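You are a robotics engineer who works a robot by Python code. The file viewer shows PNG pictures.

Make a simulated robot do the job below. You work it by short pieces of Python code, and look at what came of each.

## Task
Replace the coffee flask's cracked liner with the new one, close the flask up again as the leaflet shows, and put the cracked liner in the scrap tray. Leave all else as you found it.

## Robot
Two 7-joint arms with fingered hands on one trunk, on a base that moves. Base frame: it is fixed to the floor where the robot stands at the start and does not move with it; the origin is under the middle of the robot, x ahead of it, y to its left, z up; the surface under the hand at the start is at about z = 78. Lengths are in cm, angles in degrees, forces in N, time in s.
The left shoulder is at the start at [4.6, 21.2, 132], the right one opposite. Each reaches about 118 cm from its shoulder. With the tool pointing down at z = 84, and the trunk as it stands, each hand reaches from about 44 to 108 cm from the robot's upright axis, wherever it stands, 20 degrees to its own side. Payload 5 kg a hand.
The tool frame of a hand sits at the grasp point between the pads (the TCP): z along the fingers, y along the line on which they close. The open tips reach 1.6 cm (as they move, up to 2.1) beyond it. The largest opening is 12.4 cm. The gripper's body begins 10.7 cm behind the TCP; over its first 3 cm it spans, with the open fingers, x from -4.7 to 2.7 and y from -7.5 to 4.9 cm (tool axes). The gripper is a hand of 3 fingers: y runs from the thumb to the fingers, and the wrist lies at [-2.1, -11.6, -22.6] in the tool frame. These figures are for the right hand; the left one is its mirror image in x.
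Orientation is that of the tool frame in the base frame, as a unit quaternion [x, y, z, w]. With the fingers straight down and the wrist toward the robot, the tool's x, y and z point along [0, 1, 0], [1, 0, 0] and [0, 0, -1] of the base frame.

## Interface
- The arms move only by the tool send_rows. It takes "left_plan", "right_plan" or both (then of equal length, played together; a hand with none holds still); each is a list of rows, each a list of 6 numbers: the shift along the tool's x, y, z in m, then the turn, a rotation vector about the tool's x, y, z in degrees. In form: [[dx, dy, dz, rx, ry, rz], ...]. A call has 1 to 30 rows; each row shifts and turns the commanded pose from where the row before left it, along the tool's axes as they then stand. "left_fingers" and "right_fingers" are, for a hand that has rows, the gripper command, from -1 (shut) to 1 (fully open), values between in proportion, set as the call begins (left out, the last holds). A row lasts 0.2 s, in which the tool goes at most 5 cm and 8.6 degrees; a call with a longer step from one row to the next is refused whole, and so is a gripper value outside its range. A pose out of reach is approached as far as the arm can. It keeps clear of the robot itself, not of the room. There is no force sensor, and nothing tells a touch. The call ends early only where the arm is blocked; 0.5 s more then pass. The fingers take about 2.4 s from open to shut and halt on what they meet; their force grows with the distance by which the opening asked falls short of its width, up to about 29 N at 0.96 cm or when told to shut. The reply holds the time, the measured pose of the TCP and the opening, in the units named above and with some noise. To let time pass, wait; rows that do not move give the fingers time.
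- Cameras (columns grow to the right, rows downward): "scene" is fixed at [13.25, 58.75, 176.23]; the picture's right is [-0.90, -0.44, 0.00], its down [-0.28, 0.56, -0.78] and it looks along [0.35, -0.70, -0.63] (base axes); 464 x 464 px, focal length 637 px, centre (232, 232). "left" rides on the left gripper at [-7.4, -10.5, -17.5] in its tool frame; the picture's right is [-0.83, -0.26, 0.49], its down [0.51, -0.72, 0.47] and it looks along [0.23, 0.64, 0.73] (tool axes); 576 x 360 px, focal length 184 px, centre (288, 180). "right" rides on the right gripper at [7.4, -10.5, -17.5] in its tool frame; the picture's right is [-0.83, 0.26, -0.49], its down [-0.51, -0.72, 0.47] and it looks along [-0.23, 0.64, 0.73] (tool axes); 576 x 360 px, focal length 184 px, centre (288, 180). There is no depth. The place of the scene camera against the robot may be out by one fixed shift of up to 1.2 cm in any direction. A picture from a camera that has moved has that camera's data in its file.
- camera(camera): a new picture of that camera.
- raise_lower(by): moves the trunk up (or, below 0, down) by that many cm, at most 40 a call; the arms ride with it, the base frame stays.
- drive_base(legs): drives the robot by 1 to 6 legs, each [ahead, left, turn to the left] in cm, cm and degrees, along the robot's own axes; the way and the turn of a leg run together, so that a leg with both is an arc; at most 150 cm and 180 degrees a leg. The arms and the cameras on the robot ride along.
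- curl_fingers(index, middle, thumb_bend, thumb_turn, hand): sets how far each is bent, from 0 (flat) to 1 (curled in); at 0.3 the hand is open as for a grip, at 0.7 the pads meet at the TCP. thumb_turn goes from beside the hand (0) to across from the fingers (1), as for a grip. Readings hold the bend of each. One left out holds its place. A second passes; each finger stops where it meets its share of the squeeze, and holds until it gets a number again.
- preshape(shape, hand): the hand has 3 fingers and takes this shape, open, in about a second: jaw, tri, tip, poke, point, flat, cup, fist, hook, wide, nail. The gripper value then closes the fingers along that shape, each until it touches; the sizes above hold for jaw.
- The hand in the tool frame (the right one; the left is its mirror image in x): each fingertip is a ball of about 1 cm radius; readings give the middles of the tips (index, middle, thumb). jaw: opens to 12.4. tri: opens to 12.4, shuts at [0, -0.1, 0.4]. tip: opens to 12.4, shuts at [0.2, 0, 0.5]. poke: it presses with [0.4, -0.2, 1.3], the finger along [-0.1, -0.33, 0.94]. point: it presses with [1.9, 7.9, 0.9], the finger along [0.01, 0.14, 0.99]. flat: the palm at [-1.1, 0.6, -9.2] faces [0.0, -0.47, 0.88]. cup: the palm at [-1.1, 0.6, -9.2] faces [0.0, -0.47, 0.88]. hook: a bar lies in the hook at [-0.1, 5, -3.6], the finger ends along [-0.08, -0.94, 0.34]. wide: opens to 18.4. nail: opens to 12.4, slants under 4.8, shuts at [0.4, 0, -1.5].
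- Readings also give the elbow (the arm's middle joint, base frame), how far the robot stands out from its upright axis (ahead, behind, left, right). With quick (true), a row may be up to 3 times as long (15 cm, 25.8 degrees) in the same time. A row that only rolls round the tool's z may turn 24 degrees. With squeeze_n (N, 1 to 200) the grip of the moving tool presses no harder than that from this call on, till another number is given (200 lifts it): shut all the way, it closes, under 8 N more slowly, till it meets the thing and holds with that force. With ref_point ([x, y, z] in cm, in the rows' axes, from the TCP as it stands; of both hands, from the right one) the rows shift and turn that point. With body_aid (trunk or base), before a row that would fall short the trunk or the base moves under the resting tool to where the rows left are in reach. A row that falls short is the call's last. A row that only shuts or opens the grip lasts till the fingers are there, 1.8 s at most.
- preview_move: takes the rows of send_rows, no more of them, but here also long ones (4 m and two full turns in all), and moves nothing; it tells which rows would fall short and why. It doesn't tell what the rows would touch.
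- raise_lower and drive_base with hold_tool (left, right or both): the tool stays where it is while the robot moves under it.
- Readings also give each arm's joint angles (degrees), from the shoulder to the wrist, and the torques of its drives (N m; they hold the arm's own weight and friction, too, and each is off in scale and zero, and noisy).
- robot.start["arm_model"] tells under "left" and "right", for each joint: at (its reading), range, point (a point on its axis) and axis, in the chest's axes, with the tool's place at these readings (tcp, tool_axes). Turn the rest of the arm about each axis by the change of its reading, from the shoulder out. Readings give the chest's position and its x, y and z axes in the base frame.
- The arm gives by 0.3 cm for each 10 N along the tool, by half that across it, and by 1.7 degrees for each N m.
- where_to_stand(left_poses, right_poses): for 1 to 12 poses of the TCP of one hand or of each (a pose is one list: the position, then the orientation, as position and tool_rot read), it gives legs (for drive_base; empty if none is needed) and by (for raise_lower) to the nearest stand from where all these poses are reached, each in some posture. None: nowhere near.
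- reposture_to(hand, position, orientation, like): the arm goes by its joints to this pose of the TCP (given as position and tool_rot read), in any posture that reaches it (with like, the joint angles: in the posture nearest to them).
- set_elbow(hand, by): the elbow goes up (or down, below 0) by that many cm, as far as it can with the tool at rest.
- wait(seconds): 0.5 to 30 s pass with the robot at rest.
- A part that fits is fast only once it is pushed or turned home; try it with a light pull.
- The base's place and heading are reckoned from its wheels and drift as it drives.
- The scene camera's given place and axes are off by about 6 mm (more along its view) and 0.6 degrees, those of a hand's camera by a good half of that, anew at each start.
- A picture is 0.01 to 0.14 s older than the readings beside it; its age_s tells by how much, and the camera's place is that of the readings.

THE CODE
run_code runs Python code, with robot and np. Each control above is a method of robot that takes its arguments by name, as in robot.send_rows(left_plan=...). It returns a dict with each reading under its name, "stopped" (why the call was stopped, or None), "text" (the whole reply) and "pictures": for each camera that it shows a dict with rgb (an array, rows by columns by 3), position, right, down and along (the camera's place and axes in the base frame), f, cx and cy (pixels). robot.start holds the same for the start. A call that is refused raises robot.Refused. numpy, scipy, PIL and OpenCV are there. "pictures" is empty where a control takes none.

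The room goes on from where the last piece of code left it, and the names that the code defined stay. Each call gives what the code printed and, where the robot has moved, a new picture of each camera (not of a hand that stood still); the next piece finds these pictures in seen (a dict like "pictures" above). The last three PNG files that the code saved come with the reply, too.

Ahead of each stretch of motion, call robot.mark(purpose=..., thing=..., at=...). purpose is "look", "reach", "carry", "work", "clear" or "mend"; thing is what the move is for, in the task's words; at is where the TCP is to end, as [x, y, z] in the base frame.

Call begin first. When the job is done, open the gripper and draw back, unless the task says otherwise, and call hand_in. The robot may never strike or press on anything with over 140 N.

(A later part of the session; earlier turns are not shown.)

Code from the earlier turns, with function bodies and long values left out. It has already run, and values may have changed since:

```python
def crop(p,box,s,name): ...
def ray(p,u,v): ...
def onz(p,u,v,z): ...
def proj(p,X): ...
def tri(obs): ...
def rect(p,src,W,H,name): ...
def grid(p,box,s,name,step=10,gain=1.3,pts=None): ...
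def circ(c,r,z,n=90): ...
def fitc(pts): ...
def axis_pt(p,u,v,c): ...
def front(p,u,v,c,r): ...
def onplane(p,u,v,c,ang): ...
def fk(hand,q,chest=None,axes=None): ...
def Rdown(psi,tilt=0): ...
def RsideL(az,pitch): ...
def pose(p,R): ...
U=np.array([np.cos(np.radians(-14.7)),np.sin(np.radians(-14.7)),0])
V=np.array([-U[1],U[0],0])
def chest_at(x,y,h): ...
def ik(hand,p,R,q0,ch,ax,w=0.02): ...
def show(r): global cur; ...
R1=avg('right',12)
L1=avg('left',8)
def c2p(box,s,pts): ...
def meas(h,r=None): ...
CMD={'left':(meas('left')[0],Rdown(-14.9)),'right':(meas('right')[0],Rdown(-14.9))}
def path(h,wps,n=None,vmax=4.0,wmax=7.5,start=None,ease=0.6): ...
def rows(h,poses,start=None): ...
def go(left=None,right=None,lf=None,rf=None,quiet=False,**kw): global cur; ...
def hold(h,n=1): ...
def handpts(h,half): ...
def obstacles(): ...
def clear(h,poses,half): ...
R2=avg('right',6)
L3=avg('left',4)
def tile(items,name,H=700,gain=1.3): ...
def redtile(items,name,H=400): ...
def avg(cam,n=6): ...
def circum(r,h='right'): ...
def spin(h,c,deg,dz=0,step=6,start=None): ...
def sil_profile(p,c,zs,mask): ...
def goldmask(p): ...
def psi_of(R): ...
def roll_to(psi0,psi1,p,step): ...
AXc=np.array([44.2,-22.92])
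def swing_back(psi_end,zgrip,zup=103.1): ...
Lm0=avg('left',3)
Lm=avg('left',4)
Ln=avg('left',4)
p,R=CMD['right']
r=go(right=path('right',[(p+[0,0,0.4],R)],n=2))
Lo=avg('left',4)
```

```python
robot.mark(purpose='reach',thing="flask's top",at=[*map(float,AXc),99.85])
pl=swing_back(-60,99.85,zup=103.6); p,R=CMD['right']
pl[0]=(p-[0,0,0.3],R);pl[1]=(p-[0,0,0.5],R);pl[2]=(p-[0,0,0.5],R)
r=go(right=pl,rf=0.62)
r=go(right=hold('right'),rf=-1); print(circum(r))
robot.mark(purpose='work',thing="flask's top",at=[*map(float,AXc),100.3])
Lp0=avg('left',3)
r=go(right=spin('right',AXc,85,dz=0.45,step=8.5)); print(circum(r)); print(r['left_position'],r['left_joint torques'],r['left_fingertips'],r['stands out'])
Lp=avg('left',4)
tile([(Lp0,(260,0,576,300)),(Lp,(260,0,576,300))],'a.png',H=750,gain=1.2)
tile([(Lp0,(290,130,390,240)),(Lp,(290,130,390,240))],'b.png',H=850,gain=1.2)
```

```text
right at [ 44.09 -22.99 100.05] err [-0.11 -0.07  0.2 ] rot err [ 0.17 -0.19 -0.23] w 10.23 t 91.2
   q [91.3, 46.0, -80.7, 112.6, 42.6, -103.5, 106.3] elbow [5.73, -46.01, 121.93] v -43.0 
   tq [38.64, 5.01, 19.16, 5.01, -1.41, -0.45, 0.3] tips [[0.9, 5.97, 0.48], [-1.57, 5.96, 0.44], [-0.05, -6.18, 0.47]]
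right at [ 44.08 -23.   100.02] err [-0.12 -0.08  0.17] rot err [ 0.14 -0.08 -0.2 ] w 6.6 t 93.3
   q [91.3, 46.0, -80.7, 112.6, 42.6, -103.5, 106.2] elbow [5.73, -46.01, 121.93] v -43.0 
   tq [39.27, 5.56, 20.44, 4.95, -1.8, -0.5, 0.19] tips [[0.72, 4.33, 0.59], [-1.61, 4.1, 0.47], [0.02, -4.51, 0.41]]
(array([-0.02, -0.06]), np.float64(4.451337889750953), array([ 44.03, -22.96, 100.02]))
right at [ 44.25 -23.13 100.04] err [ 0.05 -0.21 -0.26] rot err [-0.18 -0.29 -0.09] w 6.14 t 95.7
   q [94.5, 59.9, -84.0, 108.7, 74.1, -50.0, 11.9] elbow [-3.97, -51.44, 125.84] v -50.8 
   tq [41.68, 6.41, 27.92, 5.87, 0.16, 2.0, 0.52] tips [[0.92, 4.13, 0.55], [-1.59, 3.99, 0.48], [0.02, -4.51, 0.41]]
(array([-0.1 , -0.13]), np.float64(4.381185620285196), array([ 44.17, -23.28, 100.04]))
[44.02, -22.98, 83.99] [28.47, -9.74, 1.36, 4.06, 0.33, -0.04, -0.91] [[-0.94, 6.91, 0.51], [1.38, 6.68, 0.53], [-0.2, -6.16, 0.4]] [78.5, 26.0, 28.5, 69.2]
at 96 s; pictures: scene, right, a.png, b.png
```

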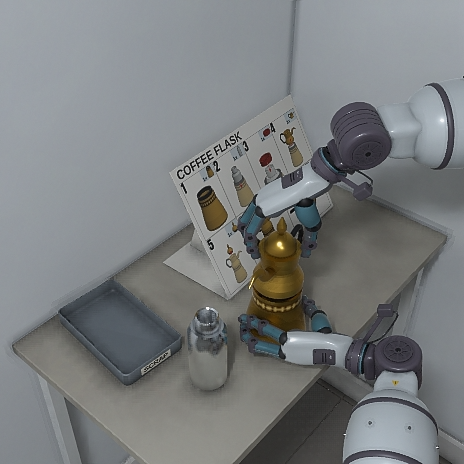

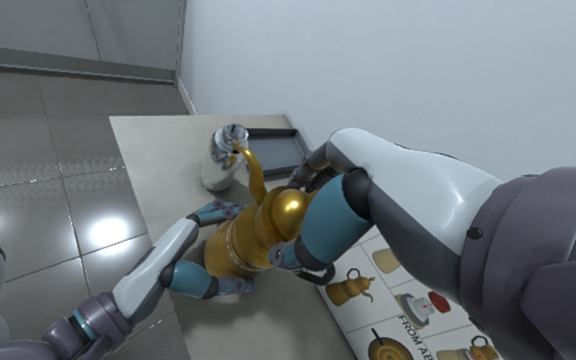

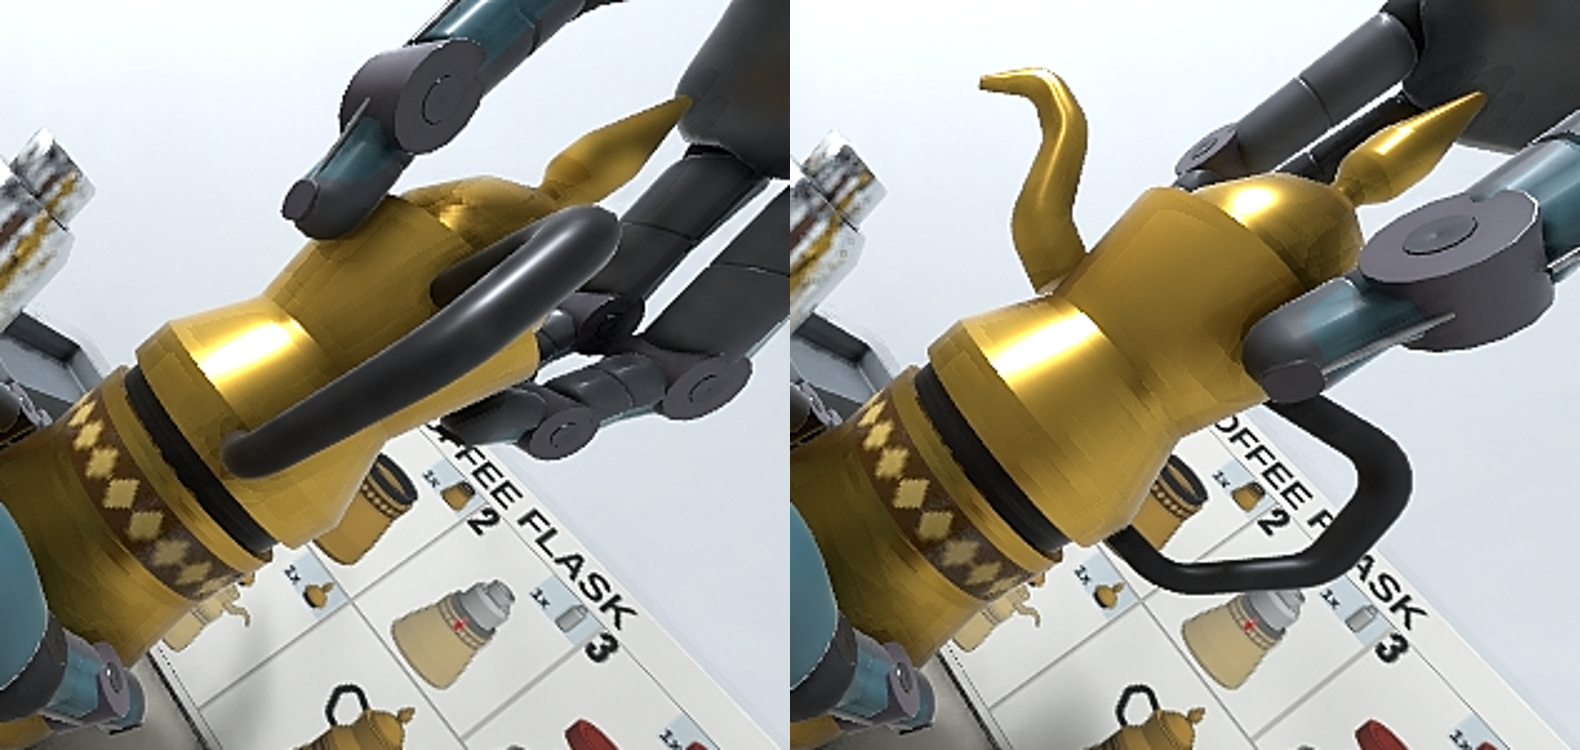

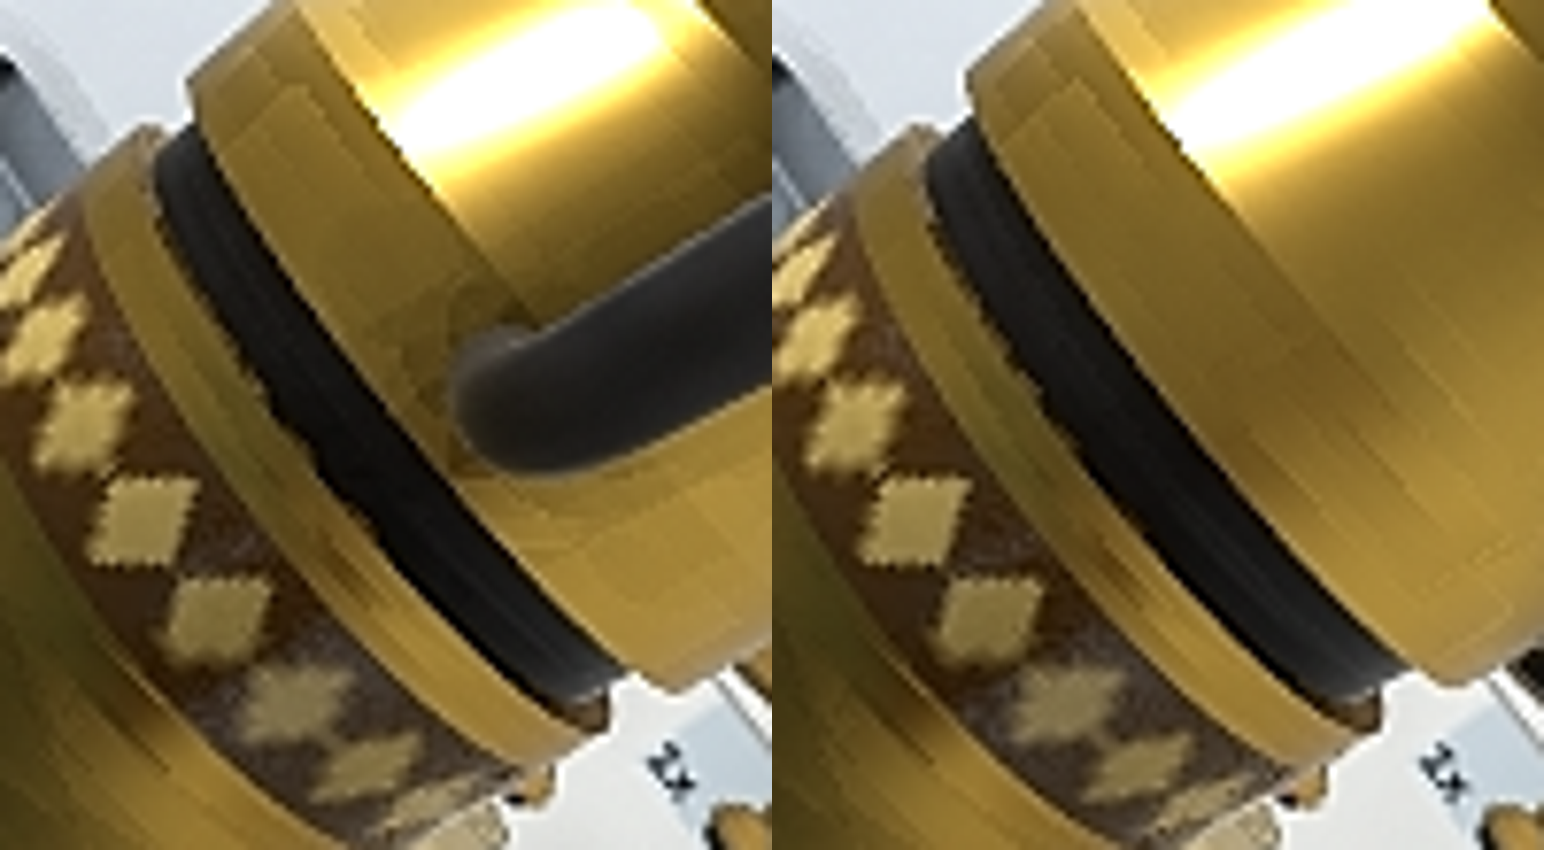

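```python
r=go(right=spin('right',AXc,95,dz=0.25,step=8.5)); print(circum(r)); print(r['left_position'],r['left_joint torques'],r['left_fingertips'],r['stands out'])
Lq=avg('left',4)
tile([(Lp,(260,0,576,300)),(Lq,(260,0,576,300))],'a.png',H=750,gain=1.2)
tile([(Lp,(290,130,390,240)),(Lq,(290,130,390,240))],'b.png',H=850,gain=1.2)
```

```text
right at [ 44.26 -22.88 100.3 ] err [ 0.06  0.04 -0.25] rot err [ 0.11  0.03 -0.09] w 6.03 t 98.6
   q [95.6, 41.7, -79.9, 78.0, 116.9, -94.8, -97.8] elbow [9.46, -44.05, 124.31] v -40.2 
   tq [53.32, 5.85, 24.64, 4.01, 2.31, -1.38, 0.47] tips [[0.75, 4.16, 0.45], [-1.59, 3.99, 0.48], [0.13, -4.45, 0.41]]
(array([-0.12, -0.1 ]), np.float64(4.352037690770747), array([ 44.41, -22.91, 100.3 ]))
[44.07, -23.02, 84.02] [28.35, -9.27, 1.34, 3.42, 0.35, -0.27, -0.82] [[-0.98, 6.94, 0.53], [1.38, 6.68, 0.53], [-0.22, -5.99, 0.38]] [86.3, 26.0, 28.5, 59.0]
at 99 s; pictures: scene, right, a.png, b.png
```

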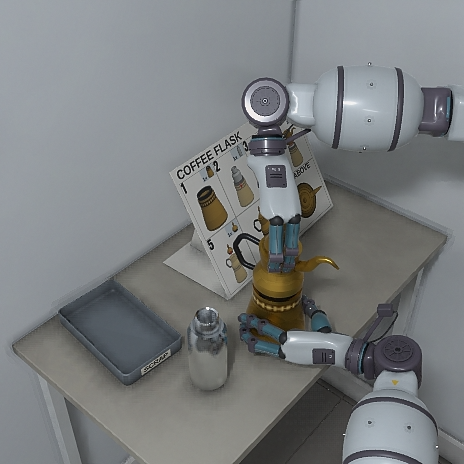

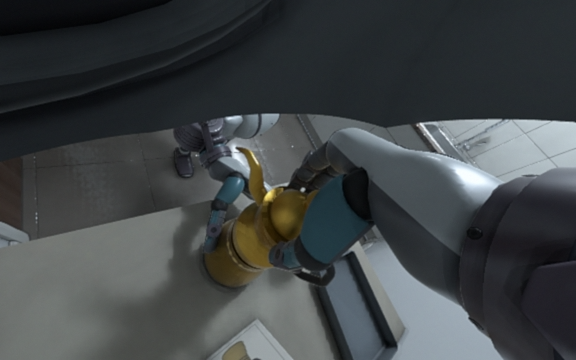

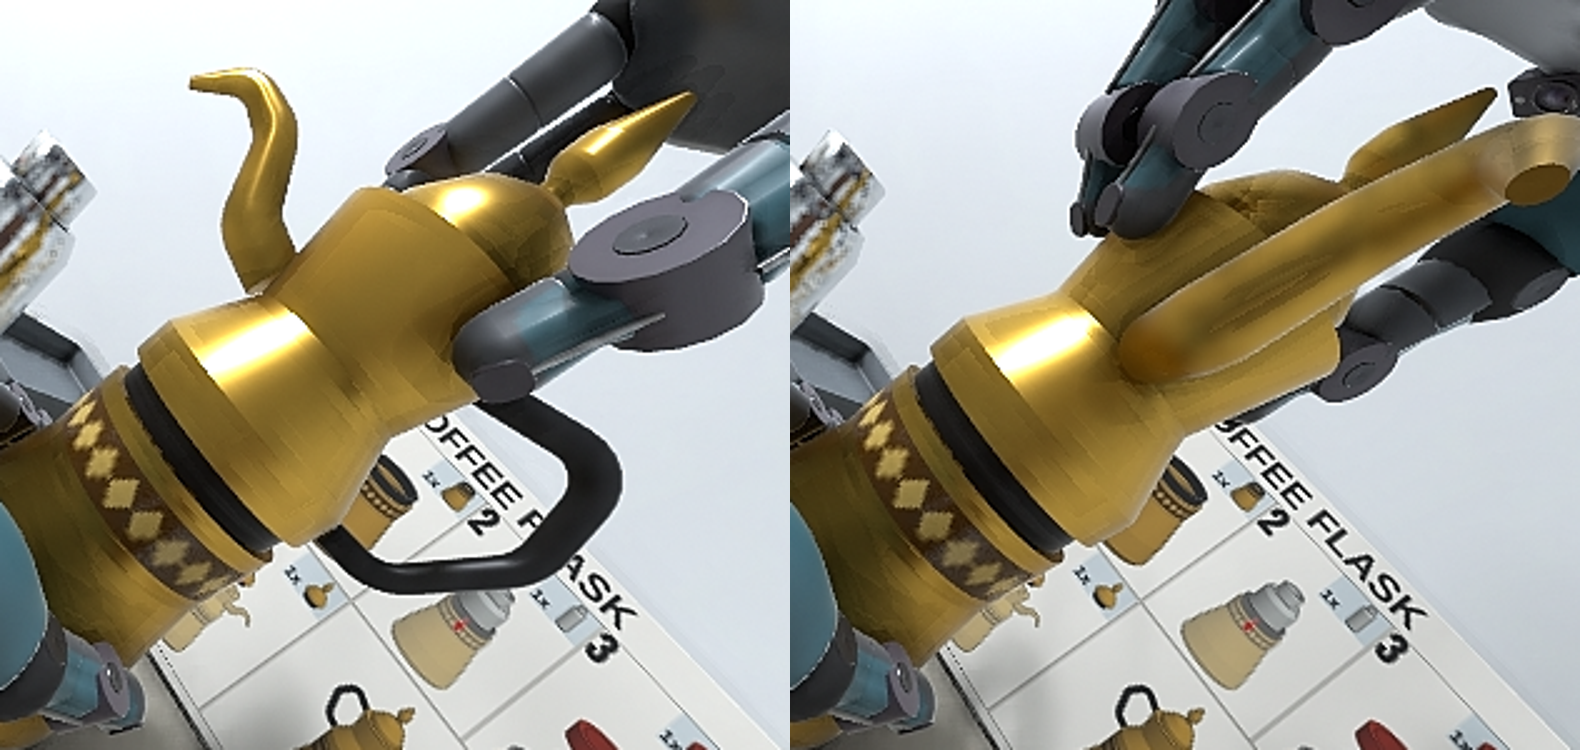

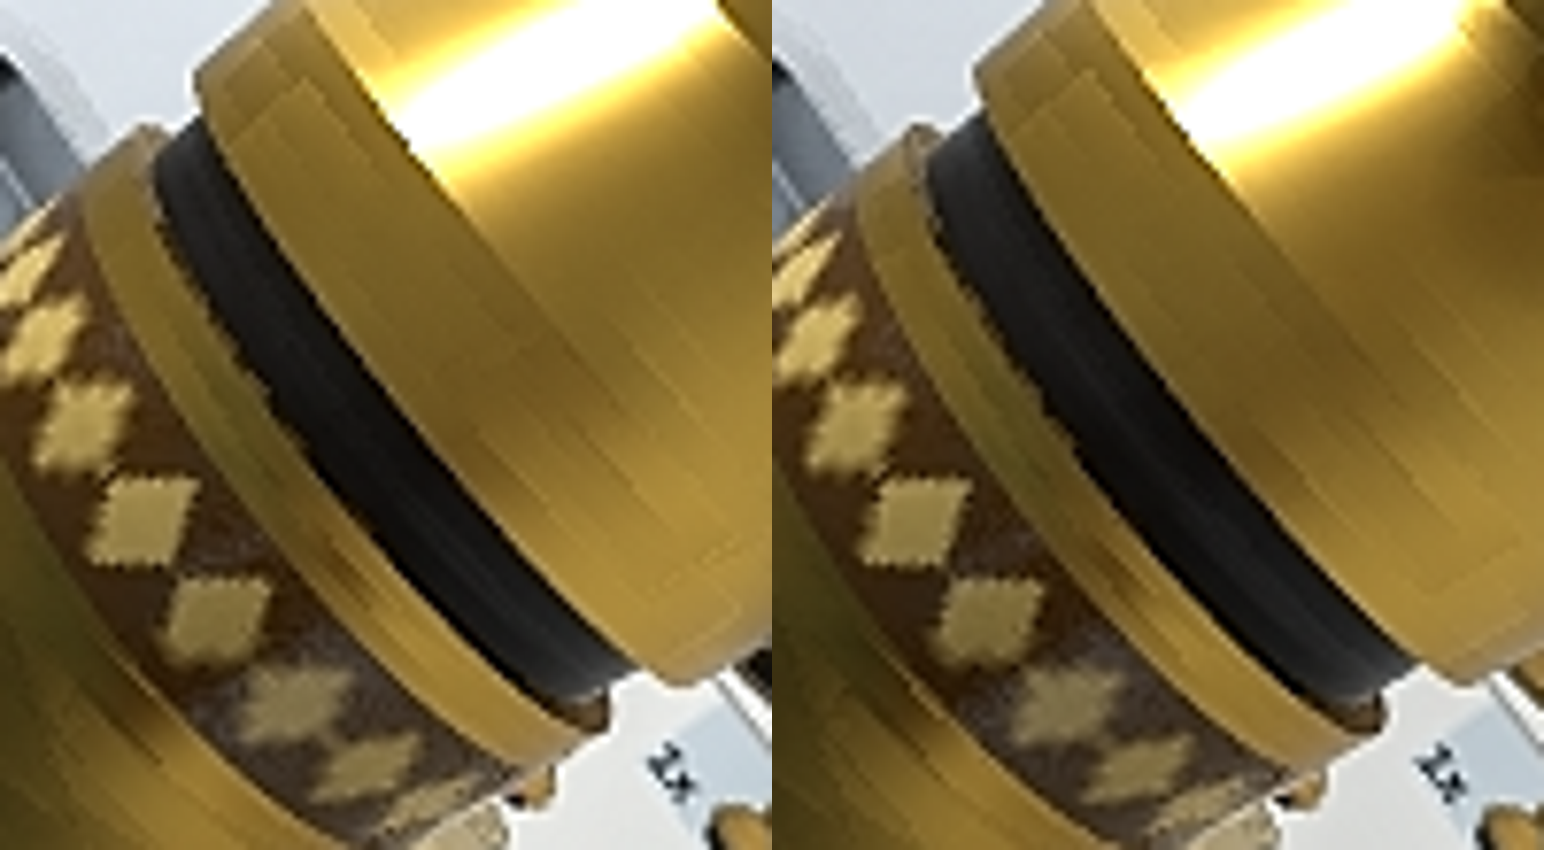

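```python
robot.mark(purpose='reach',thing="flask's top",at=[*map(float,AXc),99.95])
r=go(right=swing_back(-62,99.95,zup=103.8),rf=0.62)
r=go(right=hold('right'),rf=-1); print(circum(r))
robot.mark(purpose='work',thing="flask's top",at=[*map(float,AXc),100.5])
Lr0=avg('left',3);Rr0=avg('right',3)
r=go(right=spin('right',AXc,92,dz=0.6,step=8.4)); print(circum(r)); print(r['left_position'],r['left_joint torques'],r['left_fingertips'],r['stands out'])
Lr=avg('left',4)
tile([(Lr0,(260,0,576,300)),(Lr,(260,0,576,300))],'a.png',H=750,gain=1.2)
tile([(Lr0,(290,130,390,240)),(Lr,(290,130,390,240))],'b.png',H=850,gain=1.2)
```

```text
right at [ 44.13 -22.77  99.97] err [-0.07  0.15  0.02] rot err [ 0.11  0.03 -0.09] w 10.17 t 104.9
   q [93.9, 45.5, -83.6, 112.1, 44.4, -103.6, 109.0] elbow [6.49, -45.96, 123.33] v -42.8 
   tq [39.2, 4.08, 19.99, 5.23, -1.29, -0.29, 0.31] tips [[0.79, 5.86, 0.58], [-1.53, 5.97, 0.54], [-0.01, -6.2, 0.39]]
right at [ 44.27 -22.82  99.95] err [0.07 0.1  0.  ] rot err [ 0.22  0.06 -0.09] w 6.16 t 107.4
   q [93.8, 45.6, -83.6, 112.1, 44.4, -103.5, 109.0] elbow [6.49, -45.96, 123.33] v -42.8 
   tq [40.57, 4.26, 22.53, 6.29, -1.6, -0.52, 0.34] tips [[0.91, 4.22, 0.52], [-1.7, 4.06, 0.5], [-0.01, -4.39, 0.34]]
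(array([-0.14, -0.02]), np.float64(4.3699579283954275), array([ 44.14, -22.87,  99.95]))
right at [ 44.15 -22.87 100.57] err [-0.05  0.05  0.02] rot err [ 0.14 -0.21 -0.  ] w 6.01 t 110.1
   q [97.5, 60.0, -86.6, 107.7, 80.3, -48.5, 4.0] elbow [-3.5, -51.39, 127.0] v -50.6 
   tq [37.03, 5.8, 23.73, 3.26, 0.11, 1.48, 0.35] tips [[0.91, 4.22, 0.52], [-1.45, 3.99, 0.49], [0.1, -4.37, 0.44]]
(array([ 0.13, -0.04]), np.float64(4.330120376352396), array([ 44.05, -22.77, 100.57]))
[44.04, -22.97, 83.99] [29.2, -10.56, 0.55, 4.39, 0.29, -0.04, -0.9] [[-0.98, 6.94, 0.53], [1.38, 6.68, 0.53], [-0.22, -5.99, 0.38]] [78.0, 26.0, 28.5, 69.1]
at 110 s; pictures: scene, right, a.png, b.png
```

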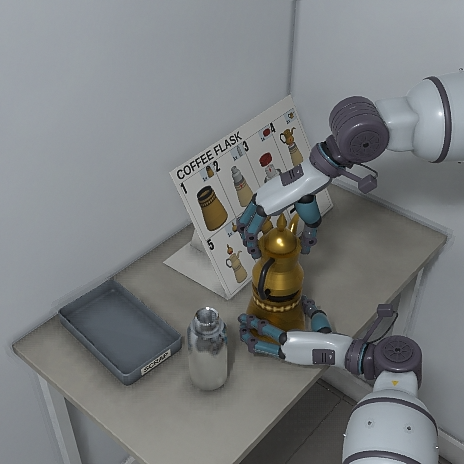

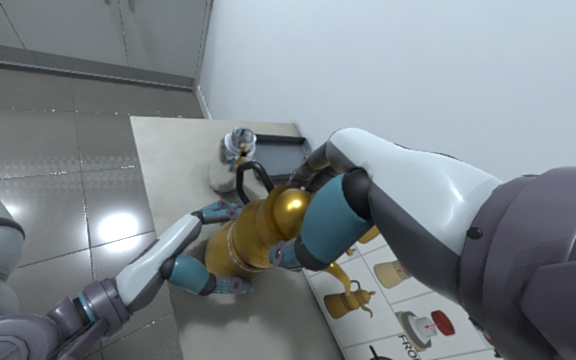

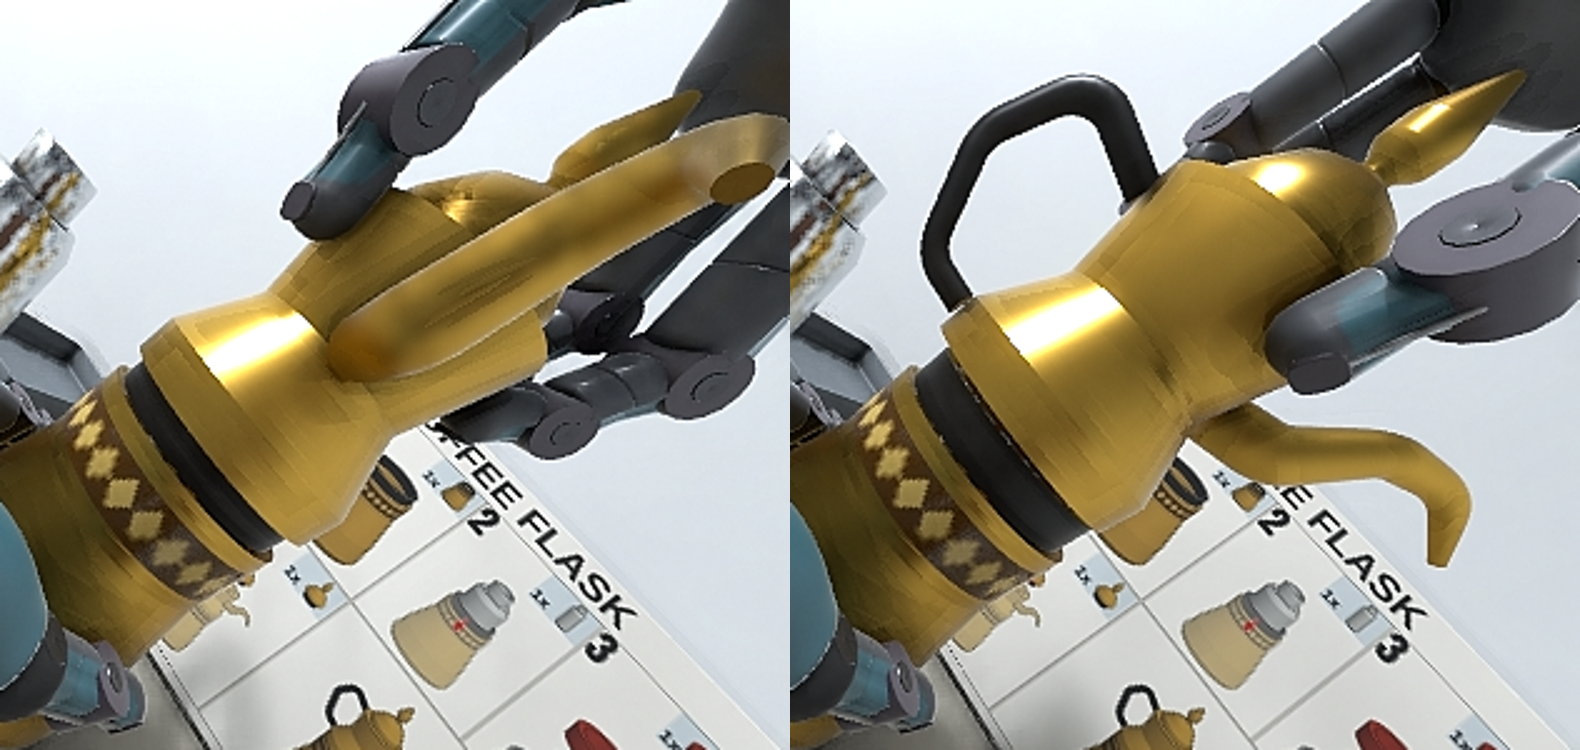

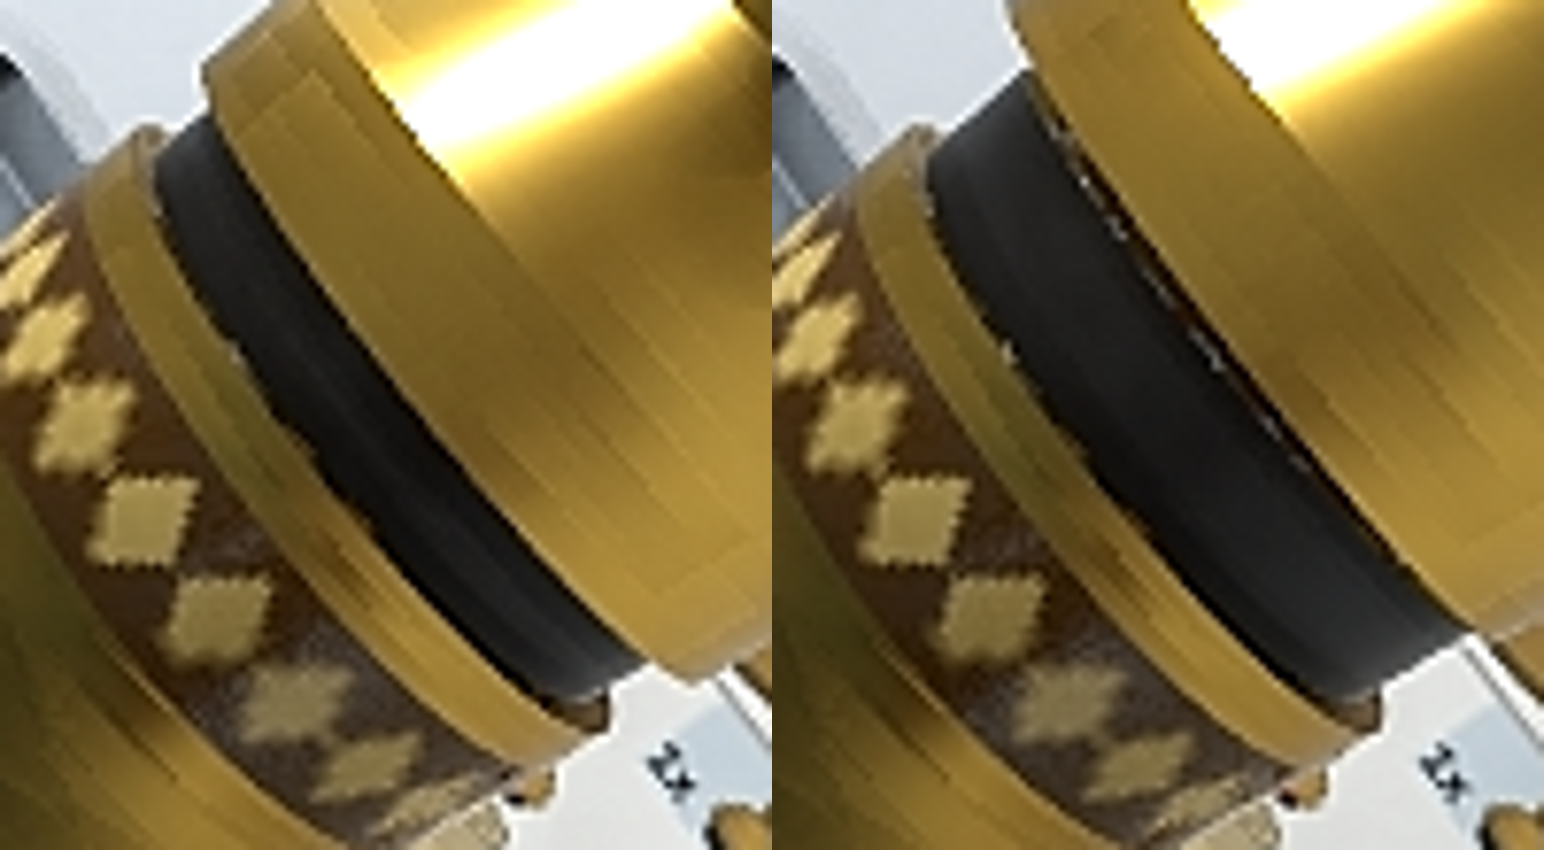

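```python
Lr=avg('left',8); Rr=avg('right',6); Sr=avg('scene',4)
HEAD_FREE=(CMD['right'][0].copy(),CMD['right'][1].copy(),meas('right')[0].copy())
Fc=np.array([44.1,-23.05])
grid(Lr,(270,90,440,260),7,'a.png',gain=1.2,pts=[('red',proj(Lr,circ(Fc,4.75,90.6,90))),('lime',proj(Lr,circ(Fc,4.75,92.25,90))),('cyan',proj(Lr,circ(Fc,4.25,92.1,90)))])
def T(u,v,z=78): return u*U+v*V+[0,0,z]
def uv(p): return np.array([p@U,p@V,p[2]])
grid(Rr,(100,90,340,330),5,'b.png',gain=1.3)
grid(R2,(0,80,300,330),4,'c.png',gain=1.3,step=20)
print('L1 corner',uv(onz(L1,284,322,78)))
```

```text
L1 corner [35.52 25.67 78.  ]
at 110 s; pictures: a.png, b.png, c.png
```

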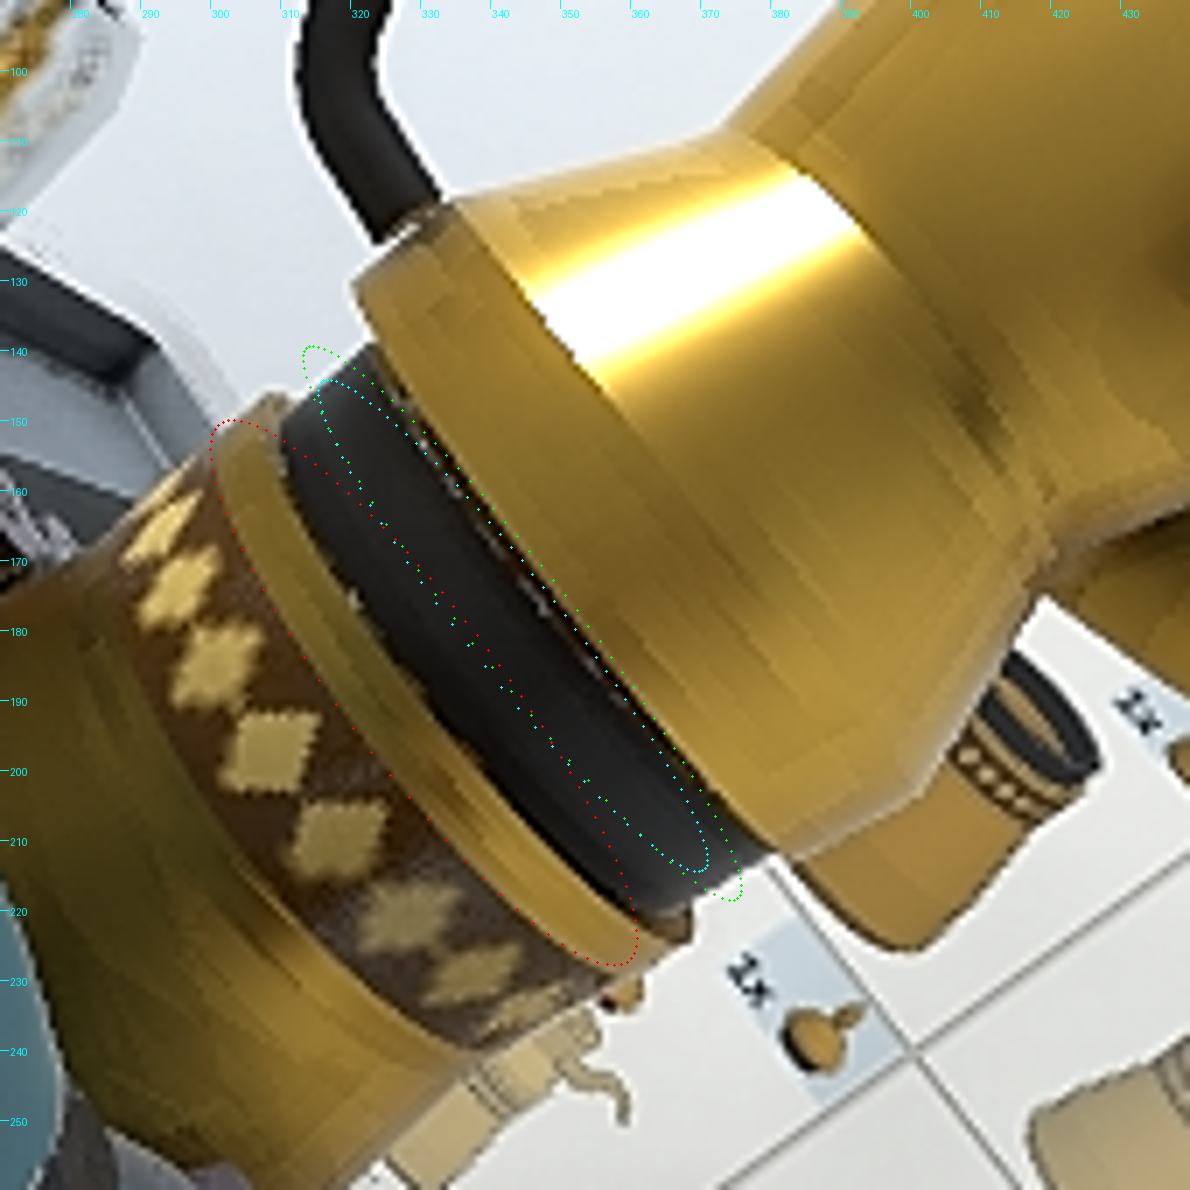

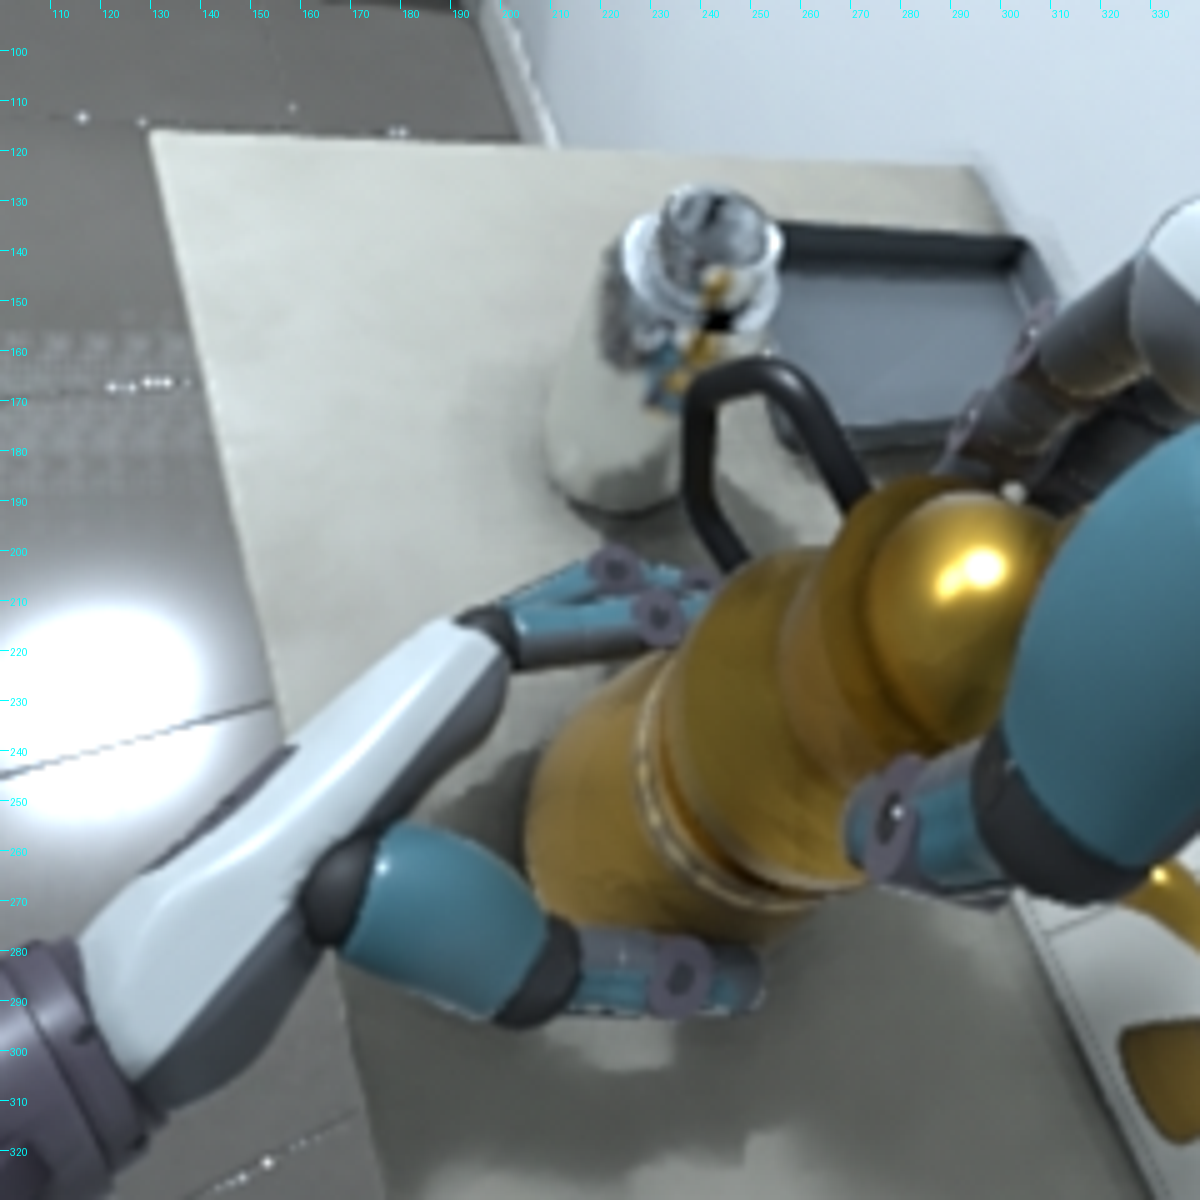

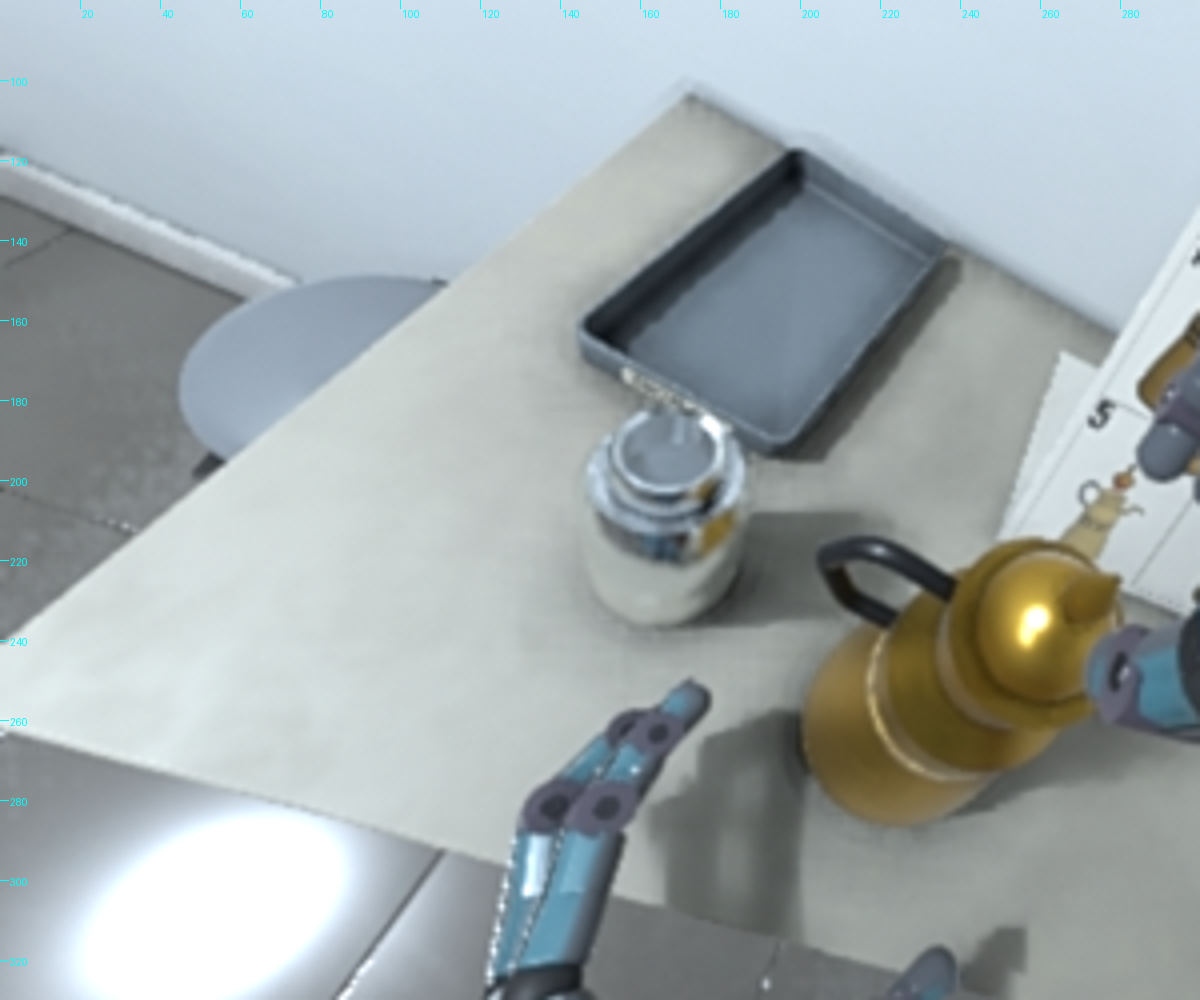

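```python
X,e=tri([(L1,284,322),(Rr,130.2,116),(L3,66,18)]); print('NL corner',uv(X),e)
X,e=tri([(R2,173,103.5),(Rr,294.5,123)]); print('FL corner',uv(X),e, uv(onz(R2,173,103.5,78)))
for n,q in dict(a=(144.5,161.5),b=(199,117),c=(237,140.5),d=(194.5,191.5)).items(): print(n,uv(onz(R2,*q,81)))
print('leaf',uv(onz(R2,265,168,78)),uv(onz(R1,171,95,78)))
HP=T(46,18,85.4); print(HP)
p,R=CMD['right']
pl=path('right',[(np.r_[AXc,103.5],R),(np.r_[AXc+[0.3,1.5],106.6],R),([47.5,-6,107.2],Rdown(-8)),([HP[0],HP[1]-0.3,101],Rdown(-24)),(HP+[0,0,1.2],Rdown(-24))],vmax=3.5)
print(len(pl)); print(np.array([q for q,_ in pl]))
print(robot.preview_move(right_plan=rows('right',pl))['text'])
```

```text
NL corner [35.78 26.42 76.88] [array([-0.6, -0.9]), array([-2.8, -0.1]), array([3.5, 2.4])]
FL corner [83.56 24.15 79.56] [array([-0.5,  0.2]), array([0.4, 0.1])] [85.22 24.96 78.  ]
a [61.09 17.2  81.  ]
b [82.91 15.49 81.  ]
c [82.26  2.07 81.  ]
d [59.49  4.05 81.  ]
leaf [ 80.21 -10.65  78.  ] [ 61.32 -11.57  78.  ]
[49.06  5.74 85.4 ]
18
[[ 44.2  -22.92 102.21]
 [ 44.24 -22.71 104.66]
 [ 44.57 -21.06 106.65]
 [ 45.01 -18.92 106.86]
 [ 45.56 -16.28 107.01]
 [ 46.15 -13.33 107.11]
 [ 46.75 -10.27 107.17]
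 [ 47.29  -7.3  107.2 ]
 [ 47.75  -4.38 107.04]
 [ 48.24  -0.87 106.02]
 [ 48.7    2.51 104.34]
 [ 49.     4.87 102.33]
 [ 49.06   5.48 100.26]
 [ 49.06   5.59  97.77]
 [ 49.06   5.67  94.78]
 [ 49.06   5.71  91.47]
 [ 49.06   5.73  88.64]
 [ 49.06   5.74  86.6 ]]
every row is in reach
right fingertips at the last pose, as now bent (base frame): [[53.3, 4.9, 86.1], [52.1, 2.8, 86.1], [45.1, 7.6, 86.2]]
at 110 s; pictures: scene
```

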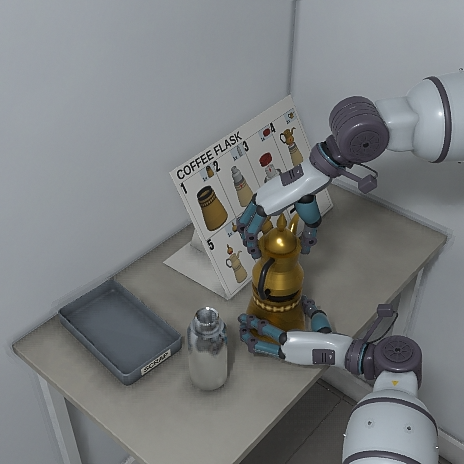

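```python
robot.mark(purpose='carry',thing="flask's top",at=[float(v) for v in HP])
r=go(right=pl); print(circum(r))
Ls=avg('left',6);Ss=avg('scene',4);Rs=avg('right',4)
tile([(Ls,(120,0,440,260))],'a.png',H=1000,gain=1.2)
tile([(Ss,(140,270,340,464))],'b.png',H=900,gain=1.3)
```

```text
right at [49.1   5.89 86.87] err [0.04 0.15 0.27] rot err [-0.22  0.13 -0.08] w 6.0 t 114.1
   q [91.0, 20.9, -97.2, 102.6, 33.6, -85.1, 98.3] elbow [19.43, -30.88, 117.87] v -24.9 
   tq [42.6, 0.39, 21.48, 7.2, -1.78, -0.06, 0.32] tips [[0.91, 4.22, 0.52], [-1.45, 3.99, 0.49], [0.03, -4.44, 0.36]]
(array([ 0.14, -0.08]), np.float64(4.365112131814621), array([49.09,  6.05, 86.87]))
at 114 s; pictures: scene, right, a.png, b.png
```

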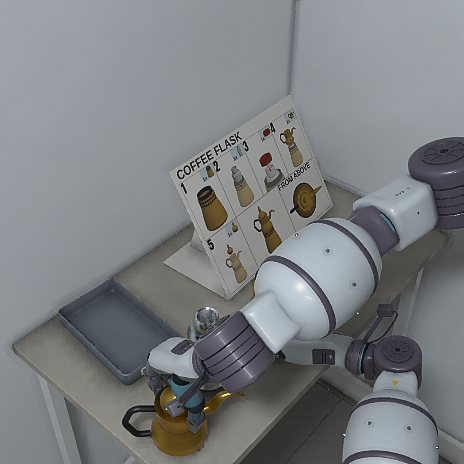

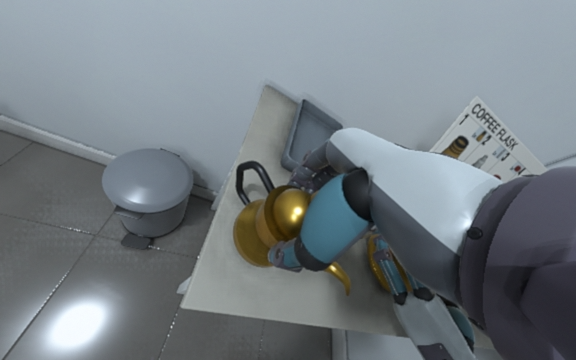

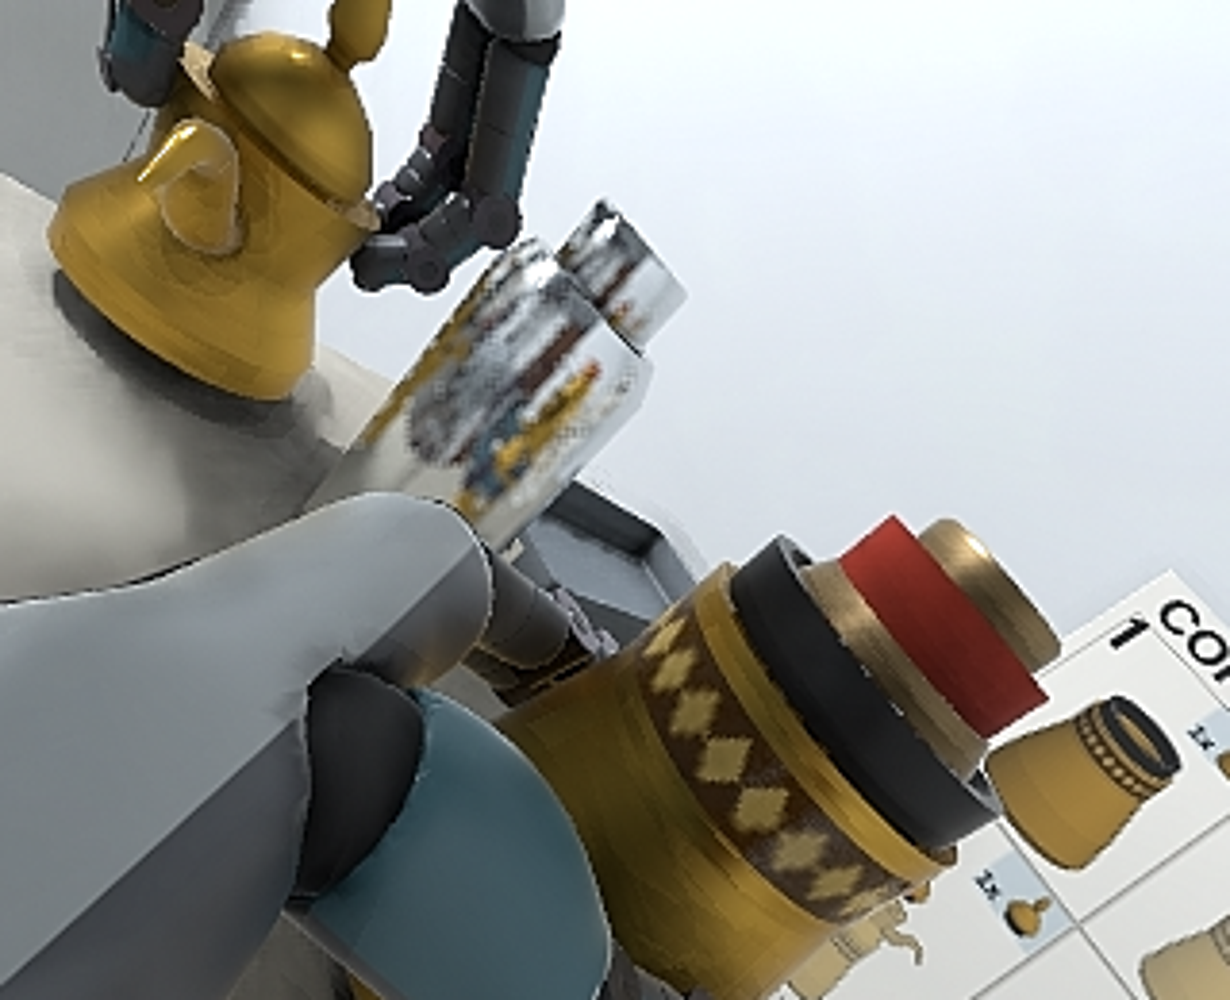

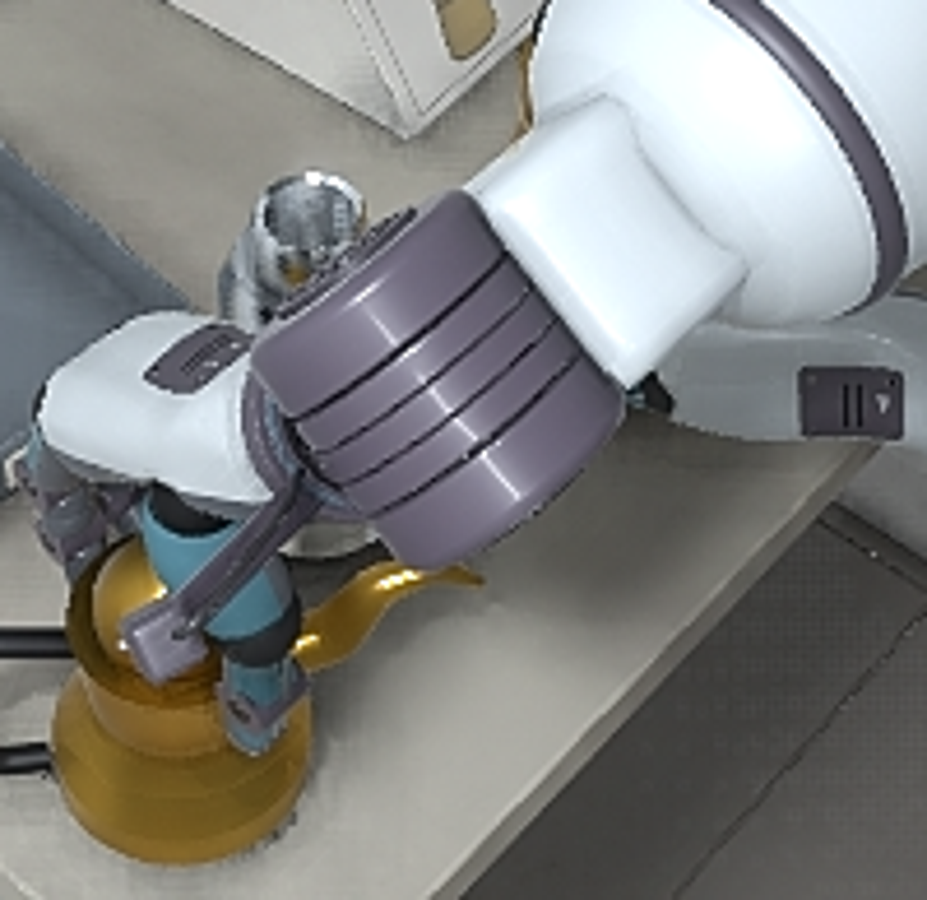

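```python
r=go(right=path('right',[(HP+[0,0,-0.35],Rdown(-24))],n=3))
Lt=avg('left',6)
Hc=np.array([49.1,5.9])
grid(Lt,(120,0,260,130),7,'a.png',gain=1.2,pts=[('red',proj(Lt,circ(Hc,4.8,78,60)))])
grid(Lt,(290,115,410,245),9,'b.png',gain=1.2,pts=[('cyan',proj(Lt,circ(Fc,r_,z,60))) for r_,z in[(4.75,91.4),(4.25,92.95),(2.7,94.2),(2.7,95.7),(2.05,96.9)]])
```

```text
right at [49.01  5.84 85.42] err [-0.05  0.1   0.37] rot err [-0.32  0.07 -0.08] w 6.01 t 115.1
   q [90.2, 20.7, -98.0, 101.8, 32.7, -84.1, 98.8] elbow [19.35, -30.51, 117.1] v -24.6 
   tq [40.38, -0.34, 20.33, 6.47, -1.39, -0.46, 0.25] tips [[0.91, 4.22, 0.52], [-1.45, 3.99, 0.49], [0.03, -4.44, 0.36]]
at 115 s; pictures: scene, right, a.png, b.png
```

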